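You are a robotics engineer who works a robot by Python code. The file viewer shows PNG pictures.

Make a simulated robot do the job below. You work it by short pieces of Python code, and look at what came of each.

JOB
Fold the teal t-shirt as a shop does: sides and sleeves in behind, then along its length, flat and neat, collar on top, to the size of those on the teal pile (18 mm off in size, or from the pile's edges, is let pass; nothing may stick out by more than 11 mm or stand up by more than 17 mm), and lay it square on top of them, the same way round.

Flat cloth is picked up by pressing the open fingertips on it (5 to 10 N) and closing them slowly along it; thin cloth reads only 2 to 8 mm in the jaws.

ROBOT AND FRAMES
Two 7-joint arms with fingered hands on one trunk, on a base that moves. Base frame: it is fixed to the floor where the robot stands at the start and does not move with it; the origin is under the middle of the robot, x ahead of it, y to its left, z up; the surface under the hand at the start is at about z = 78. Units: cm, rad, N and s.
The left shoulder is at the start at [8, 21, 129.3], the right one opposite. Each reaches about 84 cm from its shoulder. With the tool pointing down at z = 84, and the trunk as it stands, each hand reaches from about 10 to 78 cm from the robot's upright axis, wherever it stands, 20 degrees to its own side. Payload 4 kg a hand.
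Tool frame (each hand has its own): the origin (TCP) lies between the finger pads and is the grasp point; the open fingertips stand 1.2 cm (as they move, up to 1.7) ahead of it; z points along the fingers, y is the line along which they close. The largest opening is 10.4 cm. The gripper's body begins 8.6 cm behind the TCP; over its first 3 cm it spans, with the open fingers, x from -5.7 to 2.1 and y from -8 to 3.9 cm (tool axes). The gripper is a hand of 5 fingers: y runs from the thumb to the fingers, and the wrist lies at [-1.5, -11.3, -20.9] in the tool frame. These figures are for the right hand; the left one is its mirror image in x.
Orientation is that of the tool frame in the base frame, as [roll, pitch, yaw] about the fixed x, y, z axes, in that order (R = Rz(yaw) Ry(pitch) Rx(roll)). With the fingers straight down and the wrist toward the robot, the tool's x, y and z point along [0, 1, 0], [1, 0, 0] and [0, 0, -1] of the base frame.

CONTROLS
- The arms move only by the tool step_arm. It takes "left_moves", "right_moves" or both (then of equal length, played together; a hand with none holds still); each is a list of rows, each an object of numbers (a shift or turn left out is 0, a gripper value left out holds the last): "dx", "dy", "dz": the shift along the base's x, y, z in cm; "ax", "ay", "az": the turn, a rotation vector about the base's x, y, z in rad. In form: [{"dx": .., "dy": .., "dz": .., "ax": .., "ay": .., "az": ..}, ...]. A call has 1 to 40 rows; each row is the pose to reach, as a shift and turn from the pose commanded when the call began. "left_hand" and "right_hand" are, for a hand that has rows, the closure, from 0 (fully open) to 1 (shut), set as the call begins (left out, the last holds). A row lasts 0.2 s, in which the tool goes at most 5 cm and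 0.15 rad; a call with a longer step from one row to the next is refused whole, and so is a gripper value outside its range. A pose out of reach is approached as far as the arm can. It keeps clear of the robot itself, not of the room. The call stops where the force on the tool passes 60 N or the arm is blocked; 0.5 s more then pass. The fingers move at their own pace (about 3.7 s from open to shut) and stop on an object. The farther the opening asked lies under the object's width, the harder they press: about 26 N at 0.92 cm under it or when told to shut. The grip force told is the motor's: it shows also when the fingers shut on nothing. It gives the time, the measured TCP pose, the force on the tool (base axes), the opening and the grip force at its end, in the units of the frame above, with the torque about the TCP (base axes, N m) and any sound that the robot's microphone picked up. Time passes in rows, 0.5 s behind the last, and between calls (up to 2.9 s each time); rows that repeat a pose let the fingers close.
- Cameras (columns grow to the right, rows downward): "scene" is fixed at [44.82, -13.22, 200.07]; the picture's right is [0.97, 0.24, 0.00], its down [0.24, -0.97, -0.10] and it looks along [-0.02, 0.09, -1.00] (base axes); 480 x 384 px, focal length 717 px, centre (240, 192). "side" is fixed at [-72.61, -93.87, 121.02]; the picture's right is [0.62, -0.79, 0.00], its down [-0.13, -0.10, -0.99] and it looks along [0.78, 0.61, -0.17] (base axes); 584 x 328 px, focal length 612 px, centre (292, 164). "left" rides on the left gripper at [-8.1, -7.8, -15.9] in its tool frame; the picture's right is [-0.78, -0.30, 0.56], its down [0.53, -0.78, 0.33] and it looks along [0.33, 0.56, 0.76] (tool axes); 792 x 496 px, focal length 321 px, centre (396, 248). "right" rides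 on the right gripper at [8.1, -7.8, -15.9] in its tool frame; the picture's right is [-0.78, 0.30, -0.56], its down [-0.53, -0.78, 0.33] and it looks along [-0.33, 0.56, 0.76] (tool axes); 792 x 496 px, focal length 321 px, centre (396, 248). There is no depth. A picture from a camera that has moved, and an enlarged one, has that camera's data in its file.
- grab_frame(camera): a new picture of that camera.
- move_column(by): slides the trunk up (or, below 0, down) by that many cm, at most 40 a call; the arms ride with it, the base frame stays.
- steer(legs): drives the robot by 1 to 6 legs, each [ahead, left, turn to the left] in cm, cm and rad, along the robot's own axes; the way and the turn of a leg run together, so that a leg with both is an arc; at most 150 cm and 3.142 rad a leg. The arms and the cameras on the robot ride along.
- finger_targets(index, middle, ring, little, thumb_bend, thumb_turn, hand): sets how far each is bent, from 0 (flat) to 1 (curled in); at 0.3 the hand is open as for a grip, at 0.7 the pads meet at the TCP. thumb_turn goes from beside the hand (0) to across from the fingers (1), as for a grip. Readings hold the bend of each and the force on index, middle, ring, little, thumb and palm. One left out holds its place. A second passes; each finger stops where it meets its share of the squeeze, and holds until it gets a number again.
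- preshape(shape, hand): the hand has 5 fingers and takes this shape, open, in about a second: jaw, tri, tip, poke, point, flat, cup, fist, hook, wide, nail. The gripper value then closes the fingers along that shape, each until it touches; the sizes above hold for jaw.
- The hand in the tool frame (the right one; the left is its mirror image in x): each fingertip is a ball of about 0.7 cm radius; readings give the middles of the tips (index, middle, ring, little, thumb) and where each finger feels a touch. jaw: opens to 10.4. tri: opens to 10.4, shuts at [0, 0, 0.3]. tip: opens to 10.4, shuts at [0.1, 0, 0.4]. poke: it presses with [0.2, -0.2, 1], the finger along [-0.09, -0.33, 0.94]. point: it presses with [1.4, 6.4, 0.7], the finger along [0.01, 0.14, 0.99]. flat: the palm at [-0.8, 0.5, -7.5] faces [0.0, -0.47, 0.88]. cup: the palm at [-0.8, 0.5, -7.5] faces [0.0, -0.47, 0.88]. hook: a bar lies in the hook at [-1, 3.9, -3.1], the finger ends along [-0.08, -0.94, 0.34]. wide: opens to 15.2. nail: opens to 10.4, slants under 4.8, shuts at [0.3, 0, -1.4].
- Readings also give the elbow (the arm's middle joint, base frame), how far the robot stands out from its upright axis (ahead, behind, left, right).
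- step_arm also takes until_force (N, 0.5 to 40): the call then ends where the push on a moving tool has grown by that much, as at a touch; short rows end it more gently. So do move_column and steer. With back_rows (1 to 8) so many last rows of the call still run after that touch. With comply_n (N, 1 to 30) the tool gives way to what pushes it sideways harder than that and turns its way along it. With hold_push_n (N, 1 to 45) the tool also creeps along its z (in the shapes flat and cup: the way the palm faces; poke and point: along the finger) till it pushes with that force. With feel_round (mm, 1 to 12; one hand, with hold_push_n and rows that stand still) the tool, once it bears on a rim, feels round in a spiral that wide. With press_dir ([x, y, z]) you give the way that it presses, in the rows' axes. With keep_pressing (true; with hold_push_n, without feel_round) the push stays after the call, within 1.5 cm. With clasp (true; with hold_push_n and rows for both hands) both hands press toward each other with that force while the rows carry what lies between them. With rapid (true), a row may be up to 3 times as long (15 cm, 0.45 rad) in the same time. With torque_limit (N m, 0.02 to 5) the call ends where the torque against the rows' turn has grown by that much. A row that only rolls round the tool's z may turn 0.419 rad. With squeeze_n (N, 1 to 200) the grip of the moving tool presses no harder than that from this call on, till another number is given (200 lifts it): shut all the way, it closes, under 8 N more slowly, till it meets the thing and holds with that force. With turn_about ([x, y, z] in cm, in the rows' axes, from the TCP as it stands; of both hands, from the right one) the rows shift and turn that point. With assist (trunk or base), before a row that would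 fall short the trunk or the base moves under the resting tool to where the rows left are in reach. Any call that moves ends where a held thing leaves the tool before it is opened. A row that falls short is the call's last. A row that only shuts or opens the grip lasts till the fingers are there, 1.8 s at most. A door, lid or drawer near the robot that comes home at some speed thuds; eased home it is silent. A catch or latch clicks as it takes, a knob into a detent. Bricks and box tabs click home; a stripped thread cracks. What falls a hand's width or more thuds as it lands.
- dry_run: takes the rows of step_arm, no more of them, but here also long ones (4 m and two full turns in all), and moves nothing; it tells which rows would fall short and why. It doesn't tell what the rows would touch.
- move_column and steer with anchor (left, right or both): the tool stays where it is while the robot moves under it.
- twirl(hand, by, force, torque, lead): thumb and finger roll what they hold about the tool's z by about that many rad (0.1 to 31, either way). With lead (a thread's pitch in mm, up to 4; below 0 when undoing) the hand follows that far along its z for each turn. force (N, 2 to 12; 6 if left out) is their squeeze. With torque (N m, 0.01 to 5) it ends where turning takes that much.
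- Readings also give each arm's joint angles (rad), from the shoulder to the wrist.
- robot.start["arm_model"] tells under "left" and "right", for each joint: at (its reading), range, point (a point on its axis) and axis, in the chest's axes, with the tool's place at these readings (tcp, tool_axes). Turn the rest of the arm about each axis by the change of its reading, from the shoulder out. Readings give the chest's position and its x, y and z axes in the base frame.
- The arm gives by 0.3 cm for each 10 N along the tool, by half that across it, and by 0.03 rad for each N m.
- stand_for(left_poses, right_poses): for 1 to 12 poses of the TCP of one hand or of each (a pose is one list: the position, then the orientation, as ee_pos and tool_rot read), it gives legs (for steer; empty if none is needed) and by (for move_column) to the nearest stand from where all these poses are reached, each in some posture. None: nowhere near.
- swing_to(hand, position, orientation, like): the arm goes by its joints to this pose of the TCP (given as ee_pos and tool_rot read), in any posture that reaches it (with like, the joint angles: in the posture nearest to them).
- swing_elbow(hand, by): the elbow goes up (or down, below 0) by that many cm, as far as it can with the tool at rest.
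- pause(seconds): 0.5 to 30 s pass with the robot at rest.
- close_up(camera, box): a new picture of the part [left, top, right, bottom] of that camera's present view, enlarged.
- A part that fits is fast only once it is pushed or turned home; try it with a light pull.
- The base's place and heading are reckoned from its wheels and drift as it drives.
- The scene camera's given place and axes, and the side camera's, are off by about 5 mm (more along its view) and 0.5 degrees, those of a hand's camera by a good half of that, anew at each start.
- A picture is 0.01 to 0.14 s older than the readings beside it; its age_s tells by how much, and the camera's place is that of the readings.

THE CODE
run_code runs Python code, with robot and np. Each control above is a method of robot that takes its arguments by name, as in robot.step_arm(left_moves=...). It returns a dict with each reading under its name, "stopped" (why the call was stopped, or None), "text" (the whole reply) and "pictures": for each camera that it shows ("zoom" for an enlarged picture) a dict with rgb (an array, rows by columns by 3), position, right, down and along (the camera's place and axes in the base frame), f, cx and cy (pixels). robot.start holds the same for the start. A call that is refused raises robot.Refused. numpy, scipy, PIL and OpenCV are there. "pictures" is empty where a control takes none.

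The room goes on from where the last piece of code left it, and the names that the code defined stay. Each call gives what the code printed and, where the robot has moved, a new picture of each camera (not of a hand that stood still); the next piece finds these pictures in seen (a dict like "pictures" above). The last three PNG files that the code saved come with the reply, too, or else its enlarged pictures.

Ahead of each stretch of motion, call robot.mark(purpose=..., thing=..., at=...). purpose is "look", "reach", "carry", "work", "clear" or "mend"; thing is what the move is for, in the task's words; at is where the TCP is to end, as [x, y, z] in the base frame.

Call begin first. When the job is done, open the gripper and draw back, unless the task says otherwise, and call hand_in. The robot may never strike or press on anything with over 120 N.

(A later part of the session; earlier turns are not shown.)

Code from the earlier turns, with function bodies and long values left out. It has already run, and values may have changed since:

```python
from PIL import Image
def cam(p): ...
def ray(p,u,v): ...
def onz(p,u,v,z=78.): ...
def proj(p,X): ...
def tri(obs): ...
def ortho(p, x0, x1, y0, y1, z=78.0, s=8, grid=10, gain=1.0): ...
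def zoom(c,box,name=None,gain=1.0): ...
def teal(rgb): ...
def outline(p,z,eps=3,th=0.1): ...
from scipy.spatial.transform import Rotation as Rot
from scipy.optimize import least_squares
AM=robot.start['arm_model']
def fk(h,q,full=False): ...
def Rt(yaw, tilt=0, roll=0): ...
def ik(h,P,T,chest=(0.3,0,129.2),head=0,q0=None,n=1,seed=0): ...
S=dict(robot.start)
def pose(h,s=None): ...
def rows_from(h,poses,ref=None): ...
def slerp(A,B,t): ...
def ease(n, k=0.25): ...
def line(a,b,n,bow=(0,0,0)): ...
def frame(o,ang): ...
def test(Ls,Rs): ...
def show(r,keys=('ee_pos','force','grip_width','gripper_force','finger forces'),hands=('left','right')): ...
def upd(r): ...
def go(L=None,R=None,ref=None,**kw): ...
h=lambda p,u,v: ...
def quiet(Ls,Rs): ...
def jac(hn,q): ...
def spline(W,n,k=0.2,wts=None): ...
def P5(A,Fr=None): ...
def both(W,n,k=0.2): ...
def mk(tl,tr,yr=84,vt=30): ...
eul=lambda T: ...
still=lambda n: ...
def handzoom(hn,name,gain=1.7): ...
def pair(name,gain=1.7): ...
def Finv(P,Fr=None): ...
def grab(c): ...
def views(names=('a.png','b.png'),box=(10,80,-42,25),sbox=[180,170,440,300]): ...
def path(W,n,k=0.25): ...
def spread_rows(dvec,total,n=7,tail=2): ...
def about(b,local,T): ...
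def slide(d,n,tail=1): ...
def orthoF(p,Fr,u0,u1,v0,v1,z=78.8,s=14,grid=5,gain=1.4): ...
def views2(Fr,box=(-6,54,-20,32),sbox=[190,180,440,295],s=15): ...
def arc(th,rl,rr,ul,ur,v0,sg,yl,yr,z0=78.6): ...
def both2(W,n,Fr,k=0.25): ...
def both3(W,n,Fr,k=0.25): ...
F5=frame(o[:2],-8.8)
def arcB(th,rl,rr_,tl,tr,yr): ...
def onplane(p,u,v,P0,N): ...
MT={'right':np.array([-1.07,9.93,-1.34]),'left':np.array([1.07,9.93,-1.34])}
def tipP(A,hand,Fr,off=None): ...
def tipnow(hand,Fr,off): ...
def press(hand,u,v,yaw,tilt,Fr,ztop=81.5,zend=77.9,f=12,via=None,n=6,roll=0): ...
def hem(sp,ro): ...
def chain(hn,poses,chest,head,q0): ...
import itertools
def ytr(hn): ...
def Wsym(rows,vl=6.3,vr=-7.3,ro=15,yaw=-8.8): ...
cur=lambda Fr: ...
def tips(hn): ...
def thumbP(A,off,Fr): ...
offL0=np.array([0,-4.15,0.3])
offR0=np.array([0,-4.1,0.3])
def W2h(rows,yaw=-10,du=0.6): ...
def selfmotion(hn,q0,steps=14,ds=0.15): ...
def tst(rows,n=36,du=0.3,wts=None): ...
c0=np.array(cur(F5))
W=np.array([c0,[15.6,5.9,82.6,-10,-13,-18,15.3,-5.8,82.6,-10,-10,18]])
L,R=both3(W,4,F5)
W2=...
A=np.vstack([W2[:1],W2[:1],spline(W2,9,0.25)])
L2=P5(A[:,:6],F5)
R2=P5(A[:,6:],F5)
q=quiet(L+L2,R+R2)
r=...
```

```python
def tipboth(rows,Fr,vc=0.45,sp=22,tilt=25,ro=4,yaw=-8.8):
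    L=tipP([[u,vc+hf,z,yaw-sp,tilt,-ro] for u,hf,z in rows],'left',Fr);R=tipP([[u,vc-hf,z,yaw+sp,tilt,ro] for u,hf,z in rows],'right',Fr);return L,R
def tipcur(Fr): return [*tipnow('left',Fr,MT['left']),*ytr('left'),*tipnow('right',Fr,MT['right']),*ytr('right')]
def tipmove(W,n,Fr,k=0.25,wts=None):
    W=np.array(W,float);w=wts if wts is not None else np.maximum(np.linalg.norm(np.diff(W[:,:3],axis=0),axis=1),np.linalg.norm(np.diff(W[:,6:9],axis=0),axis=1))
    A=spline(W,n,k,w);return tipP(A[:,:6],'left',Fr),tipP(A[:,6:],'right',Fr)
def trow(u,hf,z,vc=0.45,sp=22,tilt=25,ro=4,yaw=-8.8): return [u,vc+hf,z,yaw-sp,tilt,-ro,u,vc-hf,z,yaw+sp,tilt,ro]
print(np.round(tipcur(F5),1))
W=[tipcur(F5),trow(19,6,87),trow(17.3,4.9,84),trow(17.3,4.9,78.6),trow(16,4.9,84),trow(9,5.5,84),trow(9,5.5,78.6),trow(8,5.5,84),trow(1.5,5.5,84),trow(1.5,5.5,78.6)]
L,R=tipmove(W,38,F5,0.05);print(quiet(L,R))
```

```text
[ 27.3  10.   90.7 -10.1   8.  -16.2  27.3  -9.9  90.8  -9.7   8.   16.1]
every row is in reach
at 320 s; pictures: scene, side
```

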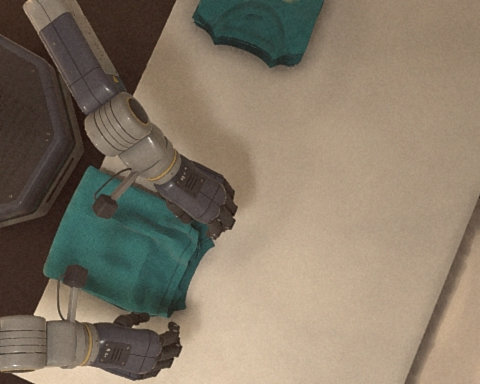

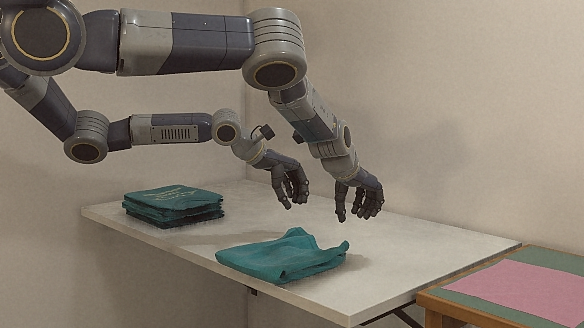

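```python
robot.mark(purpose='work',thing='teal t-shirt, press the packet flat',at=[float(x) for x in tipP([trow(18,5.2,79)[:6]],'left',F5)[0][0]])
upd(robot.preshape(shape='flat',hand='left'));upd(robot.preshape(shape='flat',hand='right'))
L,R=tipmove([tipcur(F5),trow(20,6,87,vc=0.2),trow(18,5.2,83.3,vc=0.1)],10,F5);q=quiet(L,R);print(q)
if 'short' not in q:
    r=go(L,R);print(S['left_fingertips'],S['right_fingertips'])
    rows=[dict(dz=-4.9*(i+1)/10) for i in range(10)]
    r=upd(robot.step_arm(left_moves=rows,right_moves=rows,until_force=14));show(r);print(np.round(tipcur(F5),1),S['left_elbow'],S['right_elbow'])
p=views2(F5,box=(-14,30,-20,22),sbox=[150,170,400,320],s=20)
```

```text
every row is in reach
t 325.0 stopped None chest [-31.05, 2.35, 124.21]
  left {'ee_pos': [29.6, -9.9, 77.9], 'force': [1.0, -2.1, -1.2], 'grip_width': 0.0, 'gripper_force': 0.1, 'finger forces': [0.0, 0.0, 0.0, 0.0, 0.0, 0.0]}
  right {'ee_pos': [27.3, -24.17, 77.89], 'force': [1.5, -0.6, 1.0], 'grip_width': 0.0, 'gripper_force': 0.0, 'finger forces': [0.0, 0.1, 0.0, 0.0, 0.0, 0.0]}
[[-1.27, 9.59, -2.4], [1.09, 10.54, -1.91], [3.28, 9.8, -2.26], [5.45, 7.46, -3.62], [-4.06, 5.58, -4.69]] [[1.2, 9.77, -2.54], [-1.11, 10.59, -1.91], [-3.43, 9.65, -2.24], [-5.5, 7.45, -3.69], [4.13, 5.6, -4.71]]
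t 327.5 stopped None chest [-31.12, 2.37, 124.22]
  left {'ee_pos': [29.58, -9.9, 73.09], 'force': [2.0, -1.3, 2.3], 'grip_width': 0.0, 'gripper_force': 0.0, 'finger forces': [0.0, 0.0, 0.1, 0.1, 0.0, 0.1]}
  right {'ee_pos': [27.29, -24.2, 73.09], 'force': [1.3, -0.2, 1.7], 'grip_width': 0.0, 'gripper_force': 0.1, 'finger forces': [0.0, 0.0, 0.0, 0.1, 0.0, 0.0]}
[ 18.1   5.3  78.5 -30.4  25.2  -3.8  18.   -5.2  78.6  13.   25.4   3.9] [-6.9, 21.5, 96.3] [-14.9, -37.1, 104.2]
at 328 s; pictures: scene, right, left, side, a.png, b.png
```

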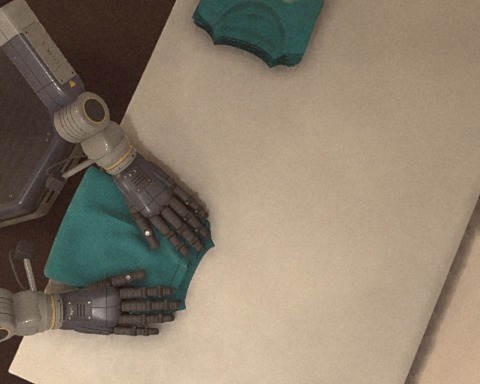

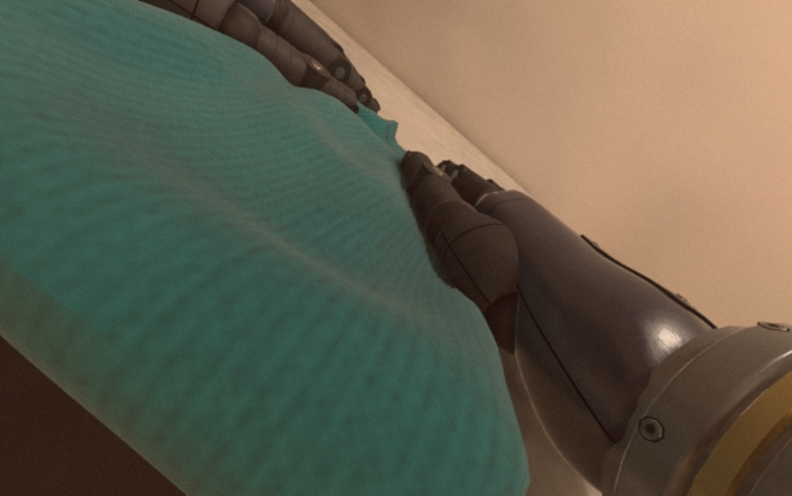

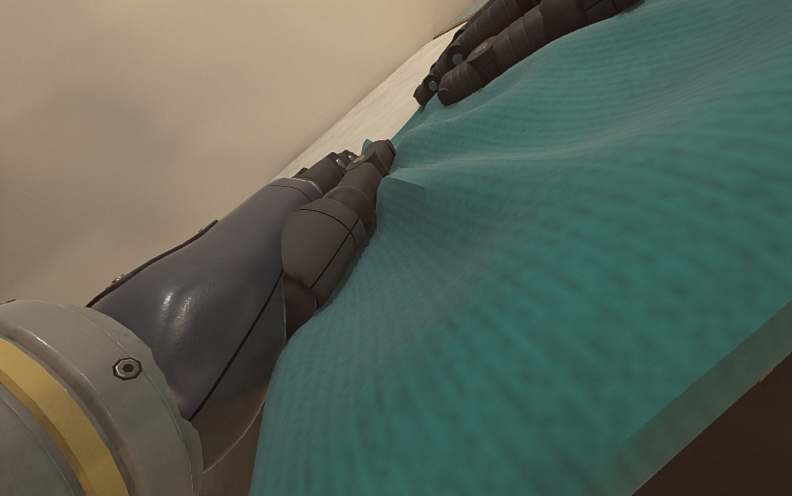

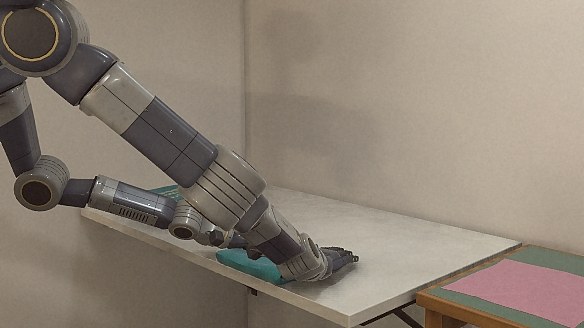

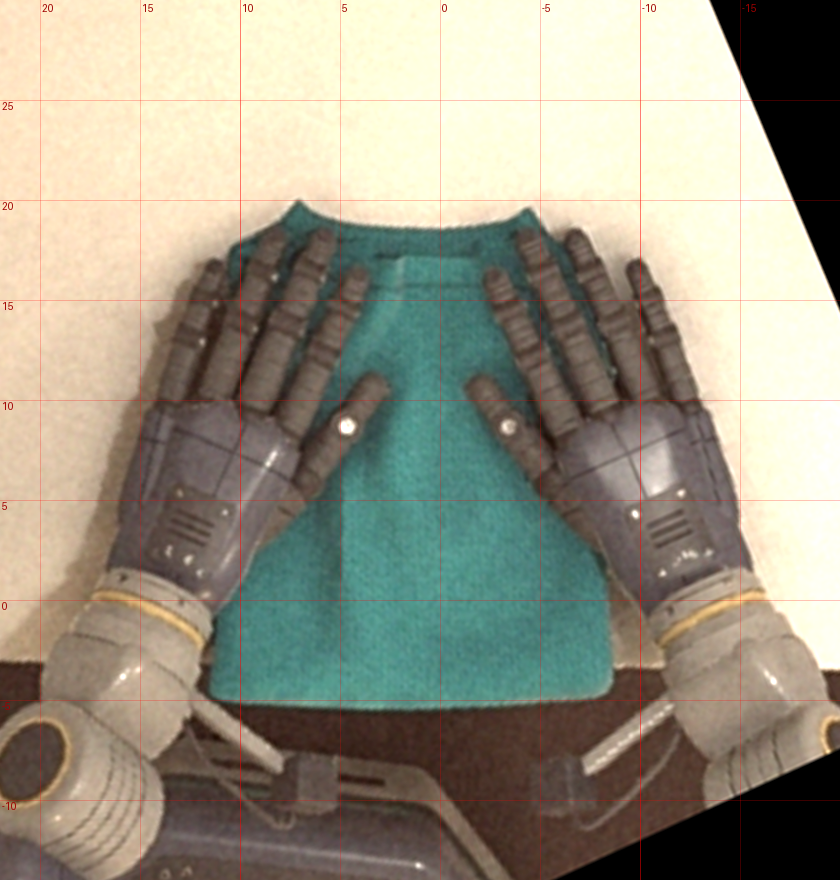

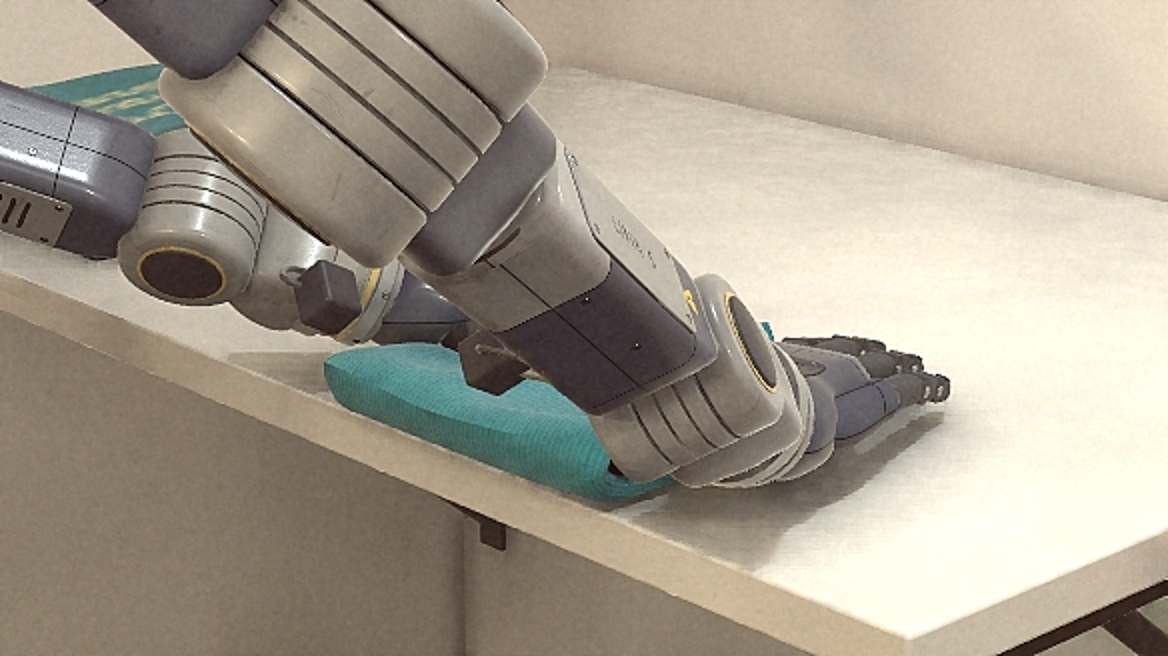

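```python
def pat(W_list,Fr):
    A=np.vstack(W_list);return tipP(A[:,:6],'left',Fr),tipP(A[:,6:],'right',Fr)
c0=np.array(tipcur(F5));c1=c0.copy();c1[[2,8]]=78.0
def hop(a,b,zt=83,n=10):
    a=np.array(a,float);b=np.array(b,float);a1=a.copy();b1=b.copy();m=(a+b)/2
    a1[[2,8]]=zt-1.2;b1[[2,8]]=zt-1.2;m[[2,8]]=zt
    return spline([a,a1,m,b1,b],n,0.3,[3.5,3.,3.,4.5])
p2=trow(10.5,5.4,78.15,vc=0.4);p3=trow(3.2,5.4,78.1,vc=0.6);p4=trow(3.2,6,86,vc=0.6)
segs=[[(c0+c1)/2],[c1],[c1],hop(c1,p2),[p2],[p2],hop(p2,p3),[p3],[p3],spline([p3,p4],6,0.3)]
L,R=pat(segs,F5);q=quiet(L,R);print(len(L),q)
robot.mark(purpose='work',thing='teal t-shirt, press the packet flat',at=[float(x) for x in L[-7][0]])
if 'short' not in q:
    r=go(L,R)
p=views2(F5,box=(-14,30,-20,22),sbox=[190,180,400,310],s=20)
```

```text
33 every row is in reach
t 335.6 stopped None chest [-31.19, 2.39, 124.21]
  left {'ee_pos': [15.1, -6.28, 80.51], 'force': [1.3, -0.2, 0.5], 'grip_width': 0.0, 'gripper_force': 0.0, 'finger forces': [0.0, 0.0, 0.1, 0.0, 0.0, 0.0]}
  right {'ee_pos': [12.61, -22.23, 80.47], 'force': [0.7, -0.4, -0.2], 'grip_width': 9.59, 'gripper_force': 0.1, 'finger forces': [0.1, 0.0, 0.0, 0.1, 0.1, 0.0]}
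at 336 s; pictures: scene, right, left, side, a.png, b.png
```

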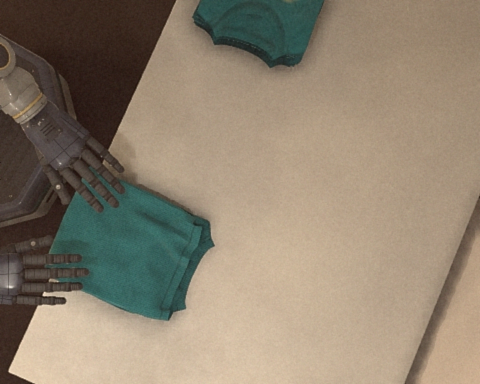

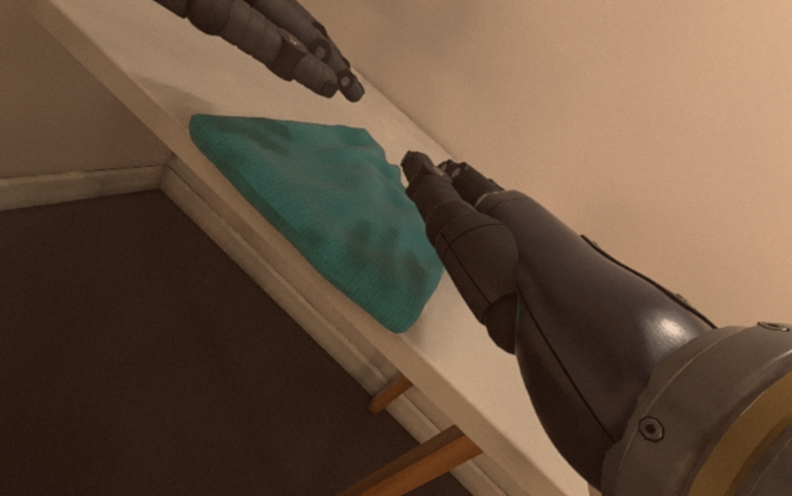

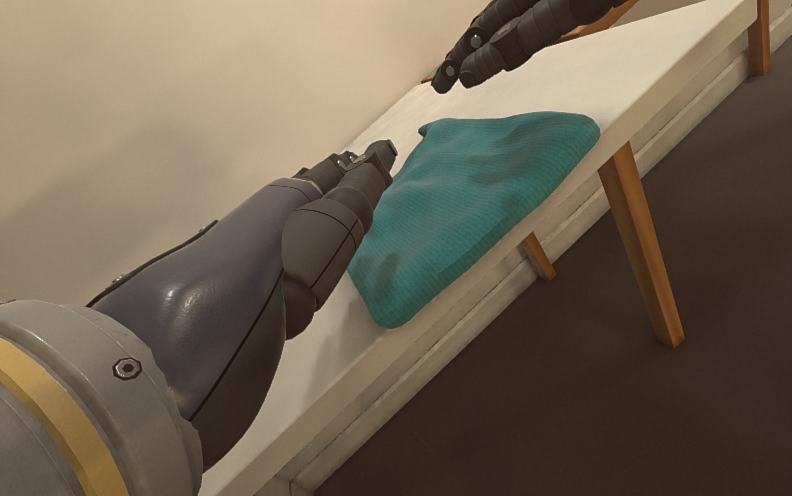

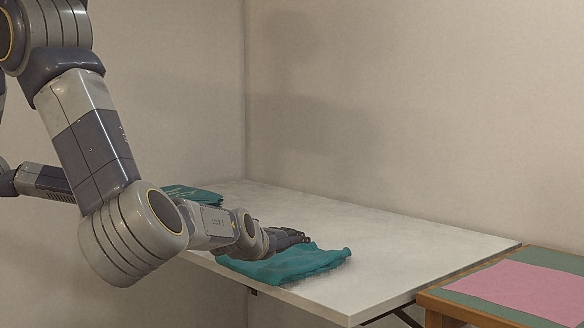

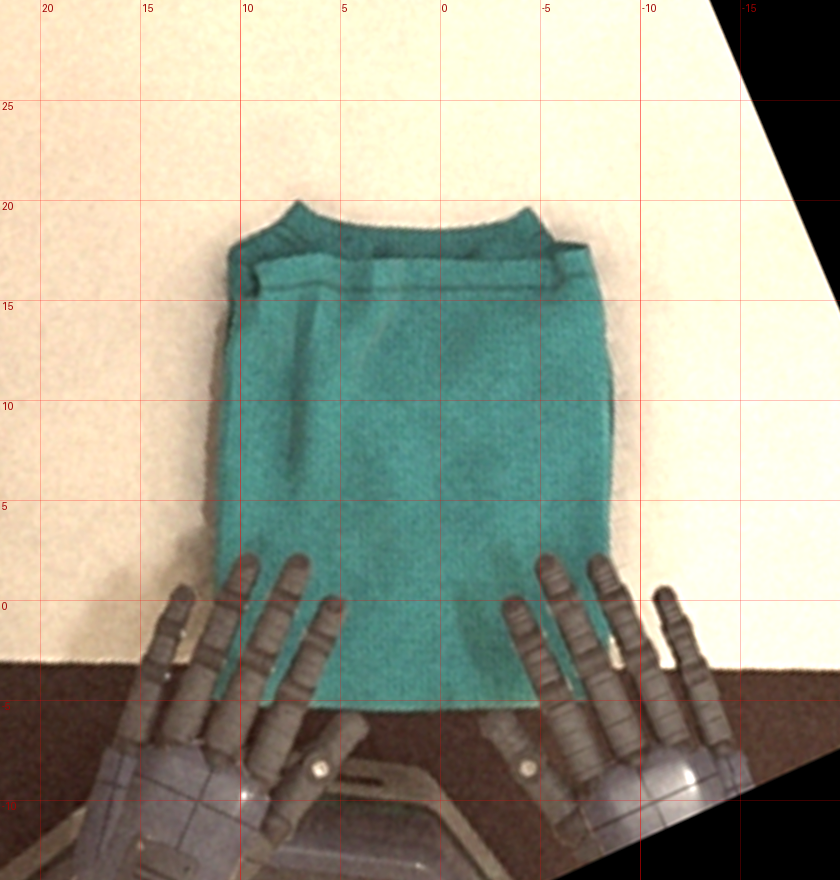

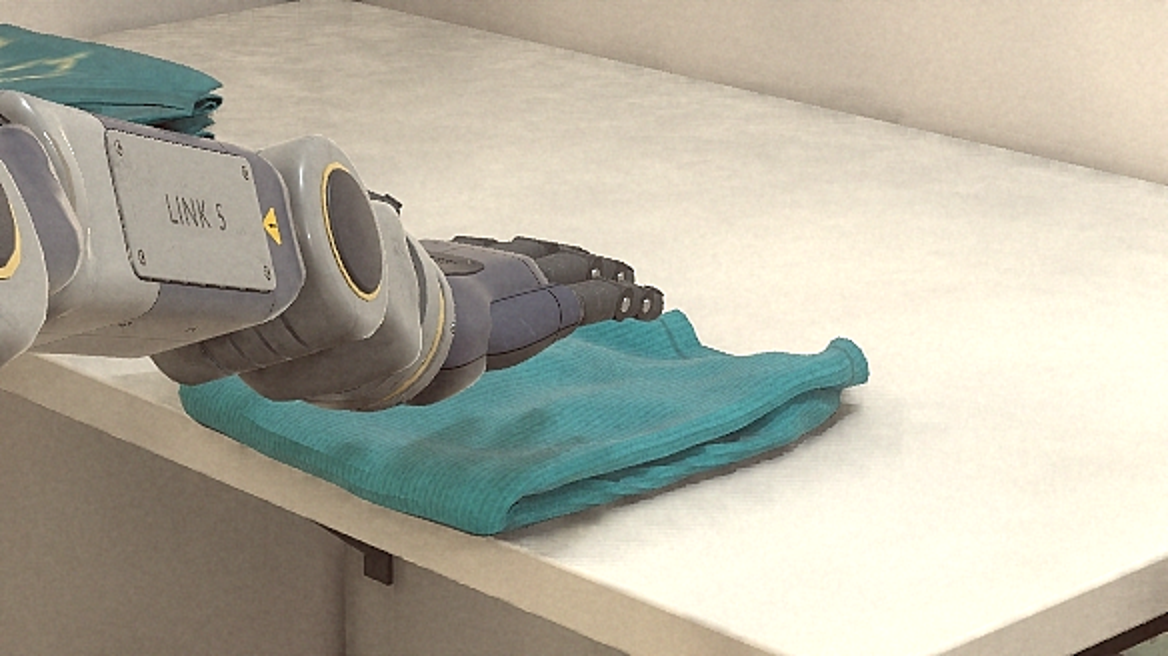

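```python
FP=frame((36.9,21.2),82)
def WP(rows,hf=6.5,ro=18,yaw=82): return np.array([[u,hf,z,yaw,t,-ro,u,-hf,z,yaw,t,ro] for u,z,t in rows])
Wp=WP([(-6,110,15),(3,106,8),(12,98,-5),(19,91,-18),(22,87.5,-28),(24,94,-10)])
qL0=[1.1,0.44,-2.2,2.0,-0.8,-1.2,1.5];qR0=[1.2,1.1,-2.2,1.9,0.0,-0.6,1.2]
res=[]
for bx,by,hd,cz in itertools.product((-15,-8,-2),(-5,5,15),(0.6,0.9,1.2),(124,132)):
    if (19.2+0.15*(by-4)-bx)<20: continue
    s='';mm=9
    for hn,A_,q0 in (('left',Wp[:,:6],qL0),('right',Wp[:,6:],qR0)):
        o=chain(hn,P5(A_,FP),(bx,by,cz),hd,q0)
        s+=' %s '%hn[0]+' '.join(('%.2f'%m if e<0.3 else 'X%.1f'%e) for e,m,q in o)
        mm=min(mm,min(m if e<0.3 else -e for e,m,q in o))
    res.append((mm,bx,by,hd,cz,s))
for x in sorted(res,reverse=True)[:12]: print(x)
```

```text
(np.float64(0.08077276836019776), -2, 15, 0.6, 132, ' l 0.11 0.25 0.42 0.34 0.08 0.25 r 0.23 0.56 0.32 0.12 0.24 0.19')
(np.float64(0.050000000000001155), -2, 15, 0.6, 124, ' l 0.05 0.11 0.27 0.27 0.05 0.17 r 0.19 0.44 0.21 0.05 0.08 0.13')
(np.float64(-0.8160585451852973), -2, 15, 0.9, 132, ' l 0.09 0.22 0.35 0.34 0.10 0.27 r X0.8 0.15 0.36 0.05 0.05 0.21')
(np.float64(-1.9805160893740392), -8, 15, 0.9, 132, ' l 0.05 0.13 0.23 0.16 X2.0 0.11 r 0.05 0.20 0.43 0.22 0.27 0.27')
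(np.float64(-2.6932828455704128), -8, 15, 0.6, 124, ' l X0.7 0.05 0.18 0.10 X2.7 0.05 r 0.33 0.51 0.30 0.24 0.07 0.30')
(np.float64(-2.7673712759358597), -8, 15, 0.6, 132, ' l 0.05 0.18 0.31 0.12 X2.8 0.06 r 0.34 0.63 0.37 0.37 X1.9 0.44')
(np.float64(-4.661602534962555), -2, 5, 1.2, 132, ' l 0.18 0.24 0.26 0.07 X4.5 0.05 r X4.7 0.05 0.24 0.07 0.05 0.20')
(np.float64(-4.787869859364812), -8, 15, 0.9, 124, ' l X2.4 0.05 0.12 0.15 X1.1 0.10 r X4.8 0.29 0.57 0.68 0.62 0.73')
(np.float64(-4.980306074411509), -2, 5, 0.9, 124, ' l 0.06 0.14 0.21 0.05 X5.0 X1.6 r X1.8 0.48 0.78 0.73 0.54 0.79')
(np.float64(-5.31583549474512), -2, 5, 0.9, 132, ' l 0.20 0.29 0.35 0.05 X5.3 X1.5 r 0.06 0.40 0.30 0.05 0.22 0.12')
(np.float64(-5.349776789233156), -8, 5, 0.6, 124, ' l 0.19 0.35 0.48 0.76 0.74 0.83 r 0.52 0.39 0.25 X0.6 X5.3 X1.6')
(np.float64(-5.54129137253842), -2, 15, 0.9, 124, ' l 0.05 0.09 0.21 0.26 0.11 0.21 r X5.5 0.05 0.28 0.05 0.05 0.14')
at 336 s; pictures: none, as the robot has not moved
```

```python
import time
def WP2(rows,hf=6.5,rl=18,rr=18,yl=82,yr=82): return np.array([[u,hf,z,yl,t,-rl,u,-hf,z,yr,t,rr] for u,z,t in rows])
rowsP=[(-5,110,10),(3,106,5),(12,98,-5),(22,87.5,-22)]
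res=[];t0_=time.time()
for bx,by,hd,cz,yw in itertools.product((-8,0),(12,20,28),(0.25,0.5,0.75),(126,136),(82,65)):
    if (19.2+0.15*(by-4)-bx)<20: continue
    Wp=WP2(rowsP,yl=yw,yr=yw);s='';mm=9;ey=0
    for hn,A_,q0 in (('left',Wp[:,:6],qL0),('right',Wp[:,6:],qR0)):
        o=chain(hn,P5(A_,FP),(bx,by,cz),hd,q0)
        s+=' %s '%hn[0]+' '.join(('%.2f'%m if e<0.3 else 'X%.1f'%e) for e,m,q in o)
        mm=min(mm,min(m if e<0.3 else -e for e,m,q in o))
        if hn=='left':
            Rc=Rot.from_euler('z',hd).as_matrix();ey=max((Rc@fk(hn,q,True)[2][3])[1]+by for e,m,q in o);s+=str(np.round(o[-1][2],1))
        else: s+=str(np.round(o[-1][2],1))
    res.append((round(float(mm),2),bx,by,hd,cz,yw,round(float(ey)),s))
for x in sorted(res,reverse=True)[:16]: print(x)
print(time.time()-t0_)
```

```text
(0.24, 0, 20, 0.25, 136, 65, 37, ' l 0.24 0.40 0.57 0.78[ 0.5 -0.2 -0.6  1.8 -0.2 -1.2  1.1] r 0.54 0.82 0.90 0.30[-0.3  1.  -0.8  0.3  1.  -1.1 -0.3]')
(0.12, 0, 20, 0.5, 136, 82, 32, ' l 0.12 0.27 0.49 0.58[ 1.3 -0.3 -1.5  1.6 -0.5 -1.2  1.3] r 0.31 0.60 0.22 0.26[ 0.1  1.  -1.4  0.6 -1.6  1.1  2.7]')
(0.12, -8, 28, 0.25, 126, 82, 44, ' l 0.12 0.15 0.23 0.34[-1.1  0.3  0.7  1.7 -0.5 -1.7  1.6] r 0.59 0.63 0.52 0.24[-0.1  1.3 -1.4  0.3 -1.4  1.3  2.4]')
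(0.08, 0, 20, 0.25, 126, 65, 40, ' l 0.08 0.22 0.39 0.41[ 0.6 -0.1 -0.8  2.  -0.2 -1.6  1.1] r 0.65 0.74 0.85 0.68[-0.1  1.1 -1.2  0.7  1.3 -1.2 -0. ]')
(0.07, 0, 12, 0.5, 126, 82, 19, ' l 0.07 0.19 0.37 0.09[ 1.8 -0.6 -1.6  1.8 -0.6 -1.4  0.7] r 0.59 0.76 0.80 0.46[-0.1  1.1 -1.1  0.5  1.3 -1.3 -0.3]')
(0.06, 0, 20, 0.5, 126, 65, 26, ' l 0.06 0.20 0.39 0.33[ 1.5 -0.6 -1.6  1.9 -0.5 -1.4  0.7] r 0.32 0.52 0.82 0.79[ 0.3  1.  -1.3  1.1  1.3 -1.2  0.2]')
(0.05, 0, 28, 0.75, 136, 82, 32, ' l 0.05 0.15 0.35 0.54[ 1.3 -0.6 -1.6  1.4 -0.8 -1.1  1.4] r 0.05 0.09 0.37 0.18[ 1.   0.8 -1.5  1.2 -1.9  1.2  2.8]')
(0.05, 0, 28, 0.5, 136, 82, 36, ' l 0.05 0.17 0.39 0.68[ 1.1 -0.5 -1.5  1.6 -0.7 -1.2  1.5] r 0.15 0.39 0.38 0.25[ 0.5  0.9 -1.4  0.9 -1.9  1.2  2.8]')
(0.05, 0, 28, 0.5, 136, 65, 39, ' l 0.10 0.27 0.49 0.73[ 1.1 -0.4 -1.5  1.6 -0.5 -1.2  1.1] r 0.07 0.36 0.11 0.05[ 0.4  1.4 -2.4  1.1 -0.8  0.5  3. ]')
(0.05, 0, 28, 0.25, 136, 82, 40, ' l 0.05 0.19 0.42 0.75[ 0.9 -0.4 -1.1  1.7 -0.6 -1.3  1.6] r 0.52 0.69 0.41 0.40[-0.   1.  -1.5  0.6 -1.6  1.1  2.6]')
(0.05, 0, 28, 0.25, 136, 65, 44, ' l 0.12 0.29 0.53 0.78[ 0.7 -0.3 -0.9  1.8 -0.4 -1.2  1.3] r 0.40 0.52 0.21 0.05[ 0.1  1.2 -1.9  0.8 -1.2  0.8  3. ]')
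(0.05, 0, 20, 0.75, 136, 82, 26, ' l 0.10 0.25 0.44 0.41[ 1.5 -0.6 -1.6  1.4 -0.7 -1.1  1.1] r 0.05 0.27 0.32 0.10[ 0.6  1.  -1.7  1.  -1.6  1.   2.9]')
(0.05, 0, 20, 0.5, 126, 82, 26, ' l 0.05 0.12 0.31 0.41[ 1.5 -0.6 -1.6  1.9 -0.7 -1.4  1. ] r 0.26 0.46 0.26 0.05[ 0.3  1.2 -1.6  0.9 -1.5  1.1  3. ]')
(0.05, 0, 20, 0.25, 126, 82, 37, ' l 0.05 0.14 0.35 0.38[ 1.  -0.2 -1.1  2.  -0.4 -1.6  1.4] r 0.55 0.44 0.28 0.27[-0.2  1.3 -1.5  0.5 -1.4  1.2  2.7]')
(0.05, 0, 12, 0.75, 136, 65, 21, ' l 0.32 0.45 0.59 0.05[ 1.8 -0.7 -1.6  1.4 -0.5 -1.1  0.4] r 0.14 0.23 0.73 0.77[ 0.3  0.8 -1.1  0.8  1.  -1.1  0. ]')
(0.05, 0, 12, 0.75, 126, 82, 18, ' l 0.05 0.17 0.32 0.12[ 1.7 -0.8 -1.7  1.6 -0.7 -1.3  0.7] r 0.05 0.46 0.80 0.75[ 0.4  1.1 -1.3  0.9  1.3 -1.3 -0.1]')
18.20319437980652
at 336 s; pictures: none, as the robot has not moved
```

```python
def ik2(hn,P,T,chest,head,q0,qref,w=0.25):
    Rc=Rot.from_euler('z',head).as_matrix();Pl=Rc.T@(np.array(P,float)-chest);Tl=Rc.T@T
    rg=np.array(AM[hn]['range']);mid=rg.mean(1);hw=(rg[:,1]-rg[:,0])/2
    def f(q):
        p,t=fk(hn,q);return np.r_[p-Pl,30*Rot.from_matrix(t@Tl.T).as_rotvec(),0.3*((q-mid)/hw)**3,w*(q[1]-qref)]
    s=least_squares(f,np.clip(q0,rg[:,0]+.051,rg[:,1]-.051),bounds=(rg[:,0]+.05,rg[:,1]-.05),max_nfev=40)
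    return np.linalg.norm(s.fun[:6]),s.x,np.min(np.minimum(s.x-rg[:,0],rg[:,1]-s.x))
def chain2(hn,poses,chest,head,q0):
    q=np.array(q0);out=[]
    for P,T in poses:
        e,q,m=ik2(hn,P,T,np.array(chest,float),head,q,0.8);out.append((e,m,q))
    return out
res=[]
for bx,by,hd,cz,yw in itertools.product((-14,-7,0),(2,10,18),(0.55,0.8,1.05),(128,138),(82,)):
    if (19.2+0.15*(by-4)-bx)<18.5: continue
    Wp=WP2(rowsP,yl=yw,yr=yw);s='';mm=9;ey=0
    for hn,A_,q0 in (('left',Wp[:,:6],[0.3,0.8,-1.2,2,-0.3,-1.3,1.6]),('right',Wp[:,6:],[0.5,1.0,-1.4,1.2,1.2,-1.0,0.0])):
        o=chain2(hn,P5(A_,FP),(bx,by,cz),hd,q0)
        s+=' %s '%hn[0]+' '.join(('%.2f'%m if e<0.3 else 'X%.1f'%e) for e,m,q in o)
        mm=min(mm,min(m if e<0.3 else -e for e,m,q in o))
        if hn=='left':
            Rc=Rot.from_euler('z',hd).as_matrix();ey=max((Rc@fk(hn,q,True)[2][3])[1]+by for e,m,q in o)
        s+=str(np.round(o[0][2],1))+str(np.round(o[-1][2],1))
    res.append((round(float(mm),2),bx,by,hd,cz,yw,round(float(ey)),s))
for x in sorted(res,reverse=True)[:12]: print(x)
```

```text
(0.19, -7, 2, 1.05, 128, 82, 26, ' l 0.19 0.34 0.56 0.67[-1.5  0.9  0.2  1.4 -1.1 -1.8  1.3][-0.7  0.9  0.4  0.7 -0.3 -1.2  1. ] r 0.25 0.44 0.65 0.33[ 1.6  0.8 -0.8  1.8  1.5 -1.8 -0.4][ 0.4  1.1 -0.6  0.4  0.9 -1.3 -0.5]')
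(0.18, -14, 18, 0.8, 128, 82, 32, ' l 0.18 0.29 0.46 0.74[-1.6  1.2  0.4  0.7 -1.3 -1.8  1.8][-1.   0.8  0.7  0.9 -0.6 -1.3  1.3] r 0.25 0.41 0.55 0.32[ 1.6  1.1 -1.   1.4  1.8 -1.8 -0.7][ 0.4  1.1 -0.7  0.4  1.  -1.4 -0.7]')
(0.15, -14, 10, 1.05, 128, 82, 34, ' l 0.19 0.35 0.56 0.30[-1.5  1.2 -0.   0.8 -0.9 -1.8  1.7][-0.8  1.1  0.1  0.3 -0.2 -1.1  1.4] r 0.15 0.34 0.54 0.31[ 1.7  0.9 -0.7  1.5  1.6 -1.9 -0.6][ 0.6  1.1 -0.7  0.3  1.  -1.4 -0.6]')
(0.11, -7, 10, 0.8, 128, 82, 23, ' l 0.11 0.23 0.43 0.72[-1.7  0.9  0.4  1.3 -1.3 -1.9  1.5][-1.1  0.8  1.   1.2 -0.6 -1.3  1. ] r 0.34 0.53 0.65 0.41[ 1.5  0.9 -1.   1.8  1.7 -1.7 -0.4][ 0.2  1.1 -0.7  0.4  1.  -1.3 -0.5]')
(0.1, -7, 18, 0.8, 138, 82, 36, ' l 0.10 0.20 0.45 0.86[-1.6  0.9  0.2  1.  -1.  -1.9  1.9][-0.9  0.5  0.4  1.  -0.4 -1.1  1.4] r 0.14 0.28 0.66 0.47[ 1.7  0.6 -0.9  1.7  1.5 -1.9 -0.8][ 0.4  0.9 -0.9  0.5  1.1 -1.2 -0.6]')
(0.08, -7, 18, 0.55, 128, 82, 26, ' l 0.08 0.17 0.31 0.55[-1.7  1.1  0.6  1.2 -1.5 -1.9  1.6][-1.3  0.7  1.3  1.5 -0.7 -1.3  1.1] r 0.40 0.53 0.63 0.40[ 1.4  1.1 -1.1  1.6  1.8 -1.6 -0.6][ 0.   1.1 -0.7  0.4  1.  -1.4 -0.5]')
(0.07, 0, 2, 1.05, 128, 82, 19, ' l 0.07 0.22 0.45 0.75[-1.6  0.7  0.2  1.7 -1.1 -1.9  1.2][-1.   0.8  0.9  1.1 -0.6 -1.3  0.7] r 0.16 0.36 0.68 0.71[ 1.7  0.6 -0.8  2.1  1.5 -1.8 -0.2][ 0.5  1.  -1.   0.8  1.1 -1.3 -0.1]')
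(0.06, 0, 2, 0.8, 128, 82, 16, ' l 0.06 0.20 0.45 0.72[-1.7  0.7  0.4  1.8 -1.3 -2.   1.2][-1.   0.8  1.2  1.4 -0.6 -1.3  0.6] r 0.47 0.66 0.72 0.26[ 1.4  0.9 -1.1  2.   1.6 -1.5 -0.1][-0.1  1.1 -0.4  0.3  0.8 -1.3 -0.4]')
(0.06, -7, 18, 0.8, 128, 82, 31, ' l 0.06 0.15 0.31 0.61[-1.7  1.1  0.4  1.  -1.3 -2.   1.7][-1.2  0.6  0.7  1.3 -0.5 -1.4  1.3] r 0.17 0.34 0.59 0.65[ 1.7  0.9 -0.9  1.7  1.8 -1.8 -0.6][ 0.6  1.  -1.1  0.9  1.2 -1.4 -0.4]')
(0.05, 0, 10, 0.8, 138, 82, 29, ' l 0.05 0.13 0.46 0.79[-1.8  0.6  0.3  1.5 -1.2 -2.   1.7][-1.1  0.4  0.9  1.2 -0.4 -1.1  1.1] r 0.07 0.33 0.82 0.46[ 1.5  0.3 -0.8  2.   1.2 -1.9 -0.7][ 0.2  0.9 -0.9  0.5  1.1 -1.1 -0.4]')
(0.05, 0, 2, 1.05, 138, 82, 24, ' l 0.13 0.33 0.64 0.77[-1.4  0.5 -0.1  1.6 -0.9 -1.9  1.6][-0.7  0.6  0.4  0.8 -0.3 -1.   1. ] r 0.05 0.32 0.72 0.36[ 1.5  0.2 -0.6  2.   1.1 -2.  -0.7][ 0.3  0.9 -0.6  0.4  0.9 -1.1 -0.4]')
(0.05, -7, 10, 1.05, 138, 82, 32, ' l 0.16 0.32 0.60 0.53[-1.5  0.8 -0.1  1.1 -0.8 -1.8  1.8][-0.8  0.8  0.2  0.6 -0.3 -1.   1.3] r 0.05 0.20 0.51 0.44[ 1.8  0.5 -0.7  1.7  1.3 -2.  -0.8][ 0.6  0.9 -0.8  0.5  1.  -1.2 -0.6]')
at 336 s; pictures: none, as the robot has not moved
```

```python
rowsP=[(-5,109,35),(3,106,28),(12,98,8),(22,87.5,-20)]
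res=[]
for bx,by,hd,cz,yw in itertools.product((-12,-7,-2),(2,8,14),(0.7,0.9,1.1),(124,132),(82,)):
    if (19.2+0.15*(by-4)-bx)<20: continue
    Wp=WP2(rowsP,yl=yw,yr=yw);s='';mm=9;ey=0
    for hn,A_,q0 in (('left',Wp[:,:6],[0.3,0.8,-1.2,2,-0.3,-1.3,1.6]),('right',Wp[:,6:],[0.5,1.0,-1.4,1.2,1.2,-1.0,0.0])):
        o=chain2(hn,P5(A_,FP),(bx,by,cz),hd,q0)
        s+=' %s '%hn[0]+' '.join(('%.2f'%m if e<0.3 else 'X%.1f'%e) for e,m,q in o)
        mm=min(mm,min(m if e<0.3 else -e for e,m,q in o))
        if hn=='left':
            Rc=Rot.from_euler('z',hd).as_matrix();ey=max((Rc@fk(hn,q,True)[2][3])[1]+by for e,m,q in o)
        s+=str(np.round(o[0][2],1))+str(np.round(o[-1][2],1))
    res.append((round(float(mm),2),bx,by,hd,cz,yw,round(float(ey)),s))
for x in sorted(res,reverse=True)[:10]: print(x)
```

```text
(0.21, -12, 8, 0.9, 124, 82, 26, ' l 0.21 0.34 0.52 0.72[-1.6  1.   0.1  0.9 -1.5 -1.8  1.5][-0.9  0.9  0.6  0.9 -0.6 -1.3  1.1] r 0.28 0.49 0.65 0.23[ 1.5  0.7 -0.6  1.6  1.8 -1.7 -0.7][ 0.3  1.2 -0.5  0.3  0.9 -1.4 -0.6]')
(0.18, -12, 2, 1.1, 124, 82, 29, ' l 0.22 0.44 0.62 0.25[-1.4  1.  -0.3  1.  -1.1 -1.8  1.5][-0.7  1.2  0.   0.3 -0.2 -1.1  1.2] r 0.21 0.41 0.63 0.18[ 1.5  0.6 -0.3  1.6  1.6 -1.8 -0.7][ 0.4  1.2 -0.4  0.2  0.8 -1.4 -0.6]')
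(0.16, -7, 2, 0.9, 124, 82, 20, ' l 0.21 0.36 0.55 0.72[-1.5  0.8  0.1  1.3 -1.5 -1.8  1.3][-0.9  0.9  0.9  1.  -0.7 -1.3  0.8] r 0.38 0.60 0.75 0.16[ 1.4  0.6 -0.6  1.8  1.6 -1.6 -0.6][ 0.1  1.2 -0.3  0.2  0.7 -1.3 -0.5]')
(0.15, -7, 2, 1.1, 124, 82, 25, ' l 0.22 0.37 0.55 0.71[-1.5  0.8 -0.1  1.2 -1.3 -1.8  1.4][-0.8  0.9  0.3  0.7 -0.3 -1.3  1. ] r 0.15 0.36 0.59 0.60[ 1.5  0.5 -0.3  1.8  1.6 -1.9 -0.6][ 0.6  1.1 -0.9  0.6  1.1 -1.4 -0.3]')
(0.14, -7, 8, 0.9, 132, 82, 24, ' l 0.14 0.28 0.53 0.86[-1.6  0.8  0.   1.1 -1.4 -1.9  1.6][-1.   0.7  0.8  1.  -0.6 -1.1  1.1] r 0.14 0.40 0.73 0.38[ 1.4  0.4 -0.4  1.7  1.6 -1.9 -0.9][ 0.3  1.  -0.6  0.4  0.9 -1.2 -0.5]')
(0.14, -12, 14, 0.9, 124, 82, 29, ' l 0.14 0.26 0.44 0.67[-1.6  1.1  0.1  0.6 -1.5 -1.9  1.7][-1.   0.9  0.6  1.  -0.6 -1.3  1.2] r 0.15 0.34 0.58 0.59[ 1.6  0.7 -0.5  1.5  1.8 -1.9 -0.8][ 0.6  1.1 -0.9  0.7  1.2 -1.4 -0.5]')
(0.14, -12, 14, 0.7, 124, 82, 26, ' l 0.14 0.26 0.44 0.67[-1.6  1.1  0.4  0.8 -1.7 -1.9  1.6][-1.1  0.8  1.   1.2 -0.8 -1.3  1.1] r 0.35 0.53 0.65 0.19[ 1.4  0.8 -0.7  1.5  1.9 -1.7 -0.8][ 0.1  1.2 -0.5  0.2  0.9 -1.4 -0.7]')
(0.13, -2, 2, 0.9, 124, 82, 19, ' l 0.13 0.27 0.47 0.63[-1.6  0.7  0.1  1.5 -1.5 -1.9  1.3][-0.9  0.8  0.9  1.3 -0.6 -1.4  0.8] r 0.30 0.55 0.78 0.56[ 1.4  0.4 -0.5  2.   1.6 -1.7 -0.5][ 0.2  1.1 -0.8  0.6  1.  -1.3 -0.3]')
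(0.13, -7, 8, 0.9, 124, 82, 23, ' l 0.13 0.26 0.44 0.66[-1.6  0.9  0.1  1.2 -1.5 -1.9  1.4][-1.   0.8  0.8  1.1 -0.6 -1.3  1. ] r 0.21 0.45 0.68 0.63[ 1.5  0.6 -0.5  1.8  1.7 -1.8 -0.6][ 0.4  1.1 -0.9  0.7  1.1 -1.4 -0.3]')
(0.13, -7, 8, 0.7, 124, 82, 20, ' l 0.13 0.25 0.44 0.65[-1.6  0.8  0.3  1.3 -1.6 -1.9  1.4][-1.   0.8  1.1  1.4 -0.7 -1.4  0.8] r 0.46 0.67 0.74 0.17[ 1.4  0.7 -0.8  1.7  1.8 -1.5 -0.7][-0.   1.2 -0.4  0.2  0.8 -1.3 -0.5]')
at 336 s; pictures: none, as the robot has not moved
```

```python
import time
p=views2(F5,box=(-14,30,-20,22),s=18)
print(cur(F5));print(S['left_joint angles'],S['right_joint angles'],S['robot x, y, heading'],S['chest position'],S['trunk travel left (down, up)'],S['stands out'])
for hn in ('left','right'): print(np.round(AM[hn]['range'],2).tolist())
Image.fromarray(p['rgb']).resize((960,768),Image.BICUBIC).save('c.png')
print(offL0,offR0)
```

```text
[np.float64(-5.5), np.float64(8.68), np.float64(80.51), np.float64(-31.197748411235995), np.float64(24.90473104468072), np.float64(-3.980278982821274), np.float64(-5.52), np.float64(-7.47), np.float64(80.47), np.float64(13.023515070034193), np.float64(24.909645786239654), np.float64(3.7908426595552385)]
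[1.403, 0.394, -2.19, 1.66, -0.508, -0.548, 1.044] [1.344, 0.728, -2.08, 1.587, 0.312, -0.18, 0.438] [-31.41, 2.39, -0.278] [-31.19, 2.39, 124.21] [-61.7, 22.3] [59.0, 27.0, 41.0, 49.0]
[[-1.87, 1.87], [-1.15, 2.16], [-2.57, 2.57], [0.03, 2.57], [-2.86, 2.86], [-2.01, 2.01], [-3.0, 3.0]]
[[-1.87, 1.87], [-1.15, 2.16], [-2.57, 2.57], [0.03, 2.57], [-2.86, 2.86], [-2.01, 2.01], [-3.0, 3.0]]
[ 0.   -4.15  0.3 ] [ 0.  -4.1  0.3]
at 336 s; pictures: a.png, b.png, c.png
```

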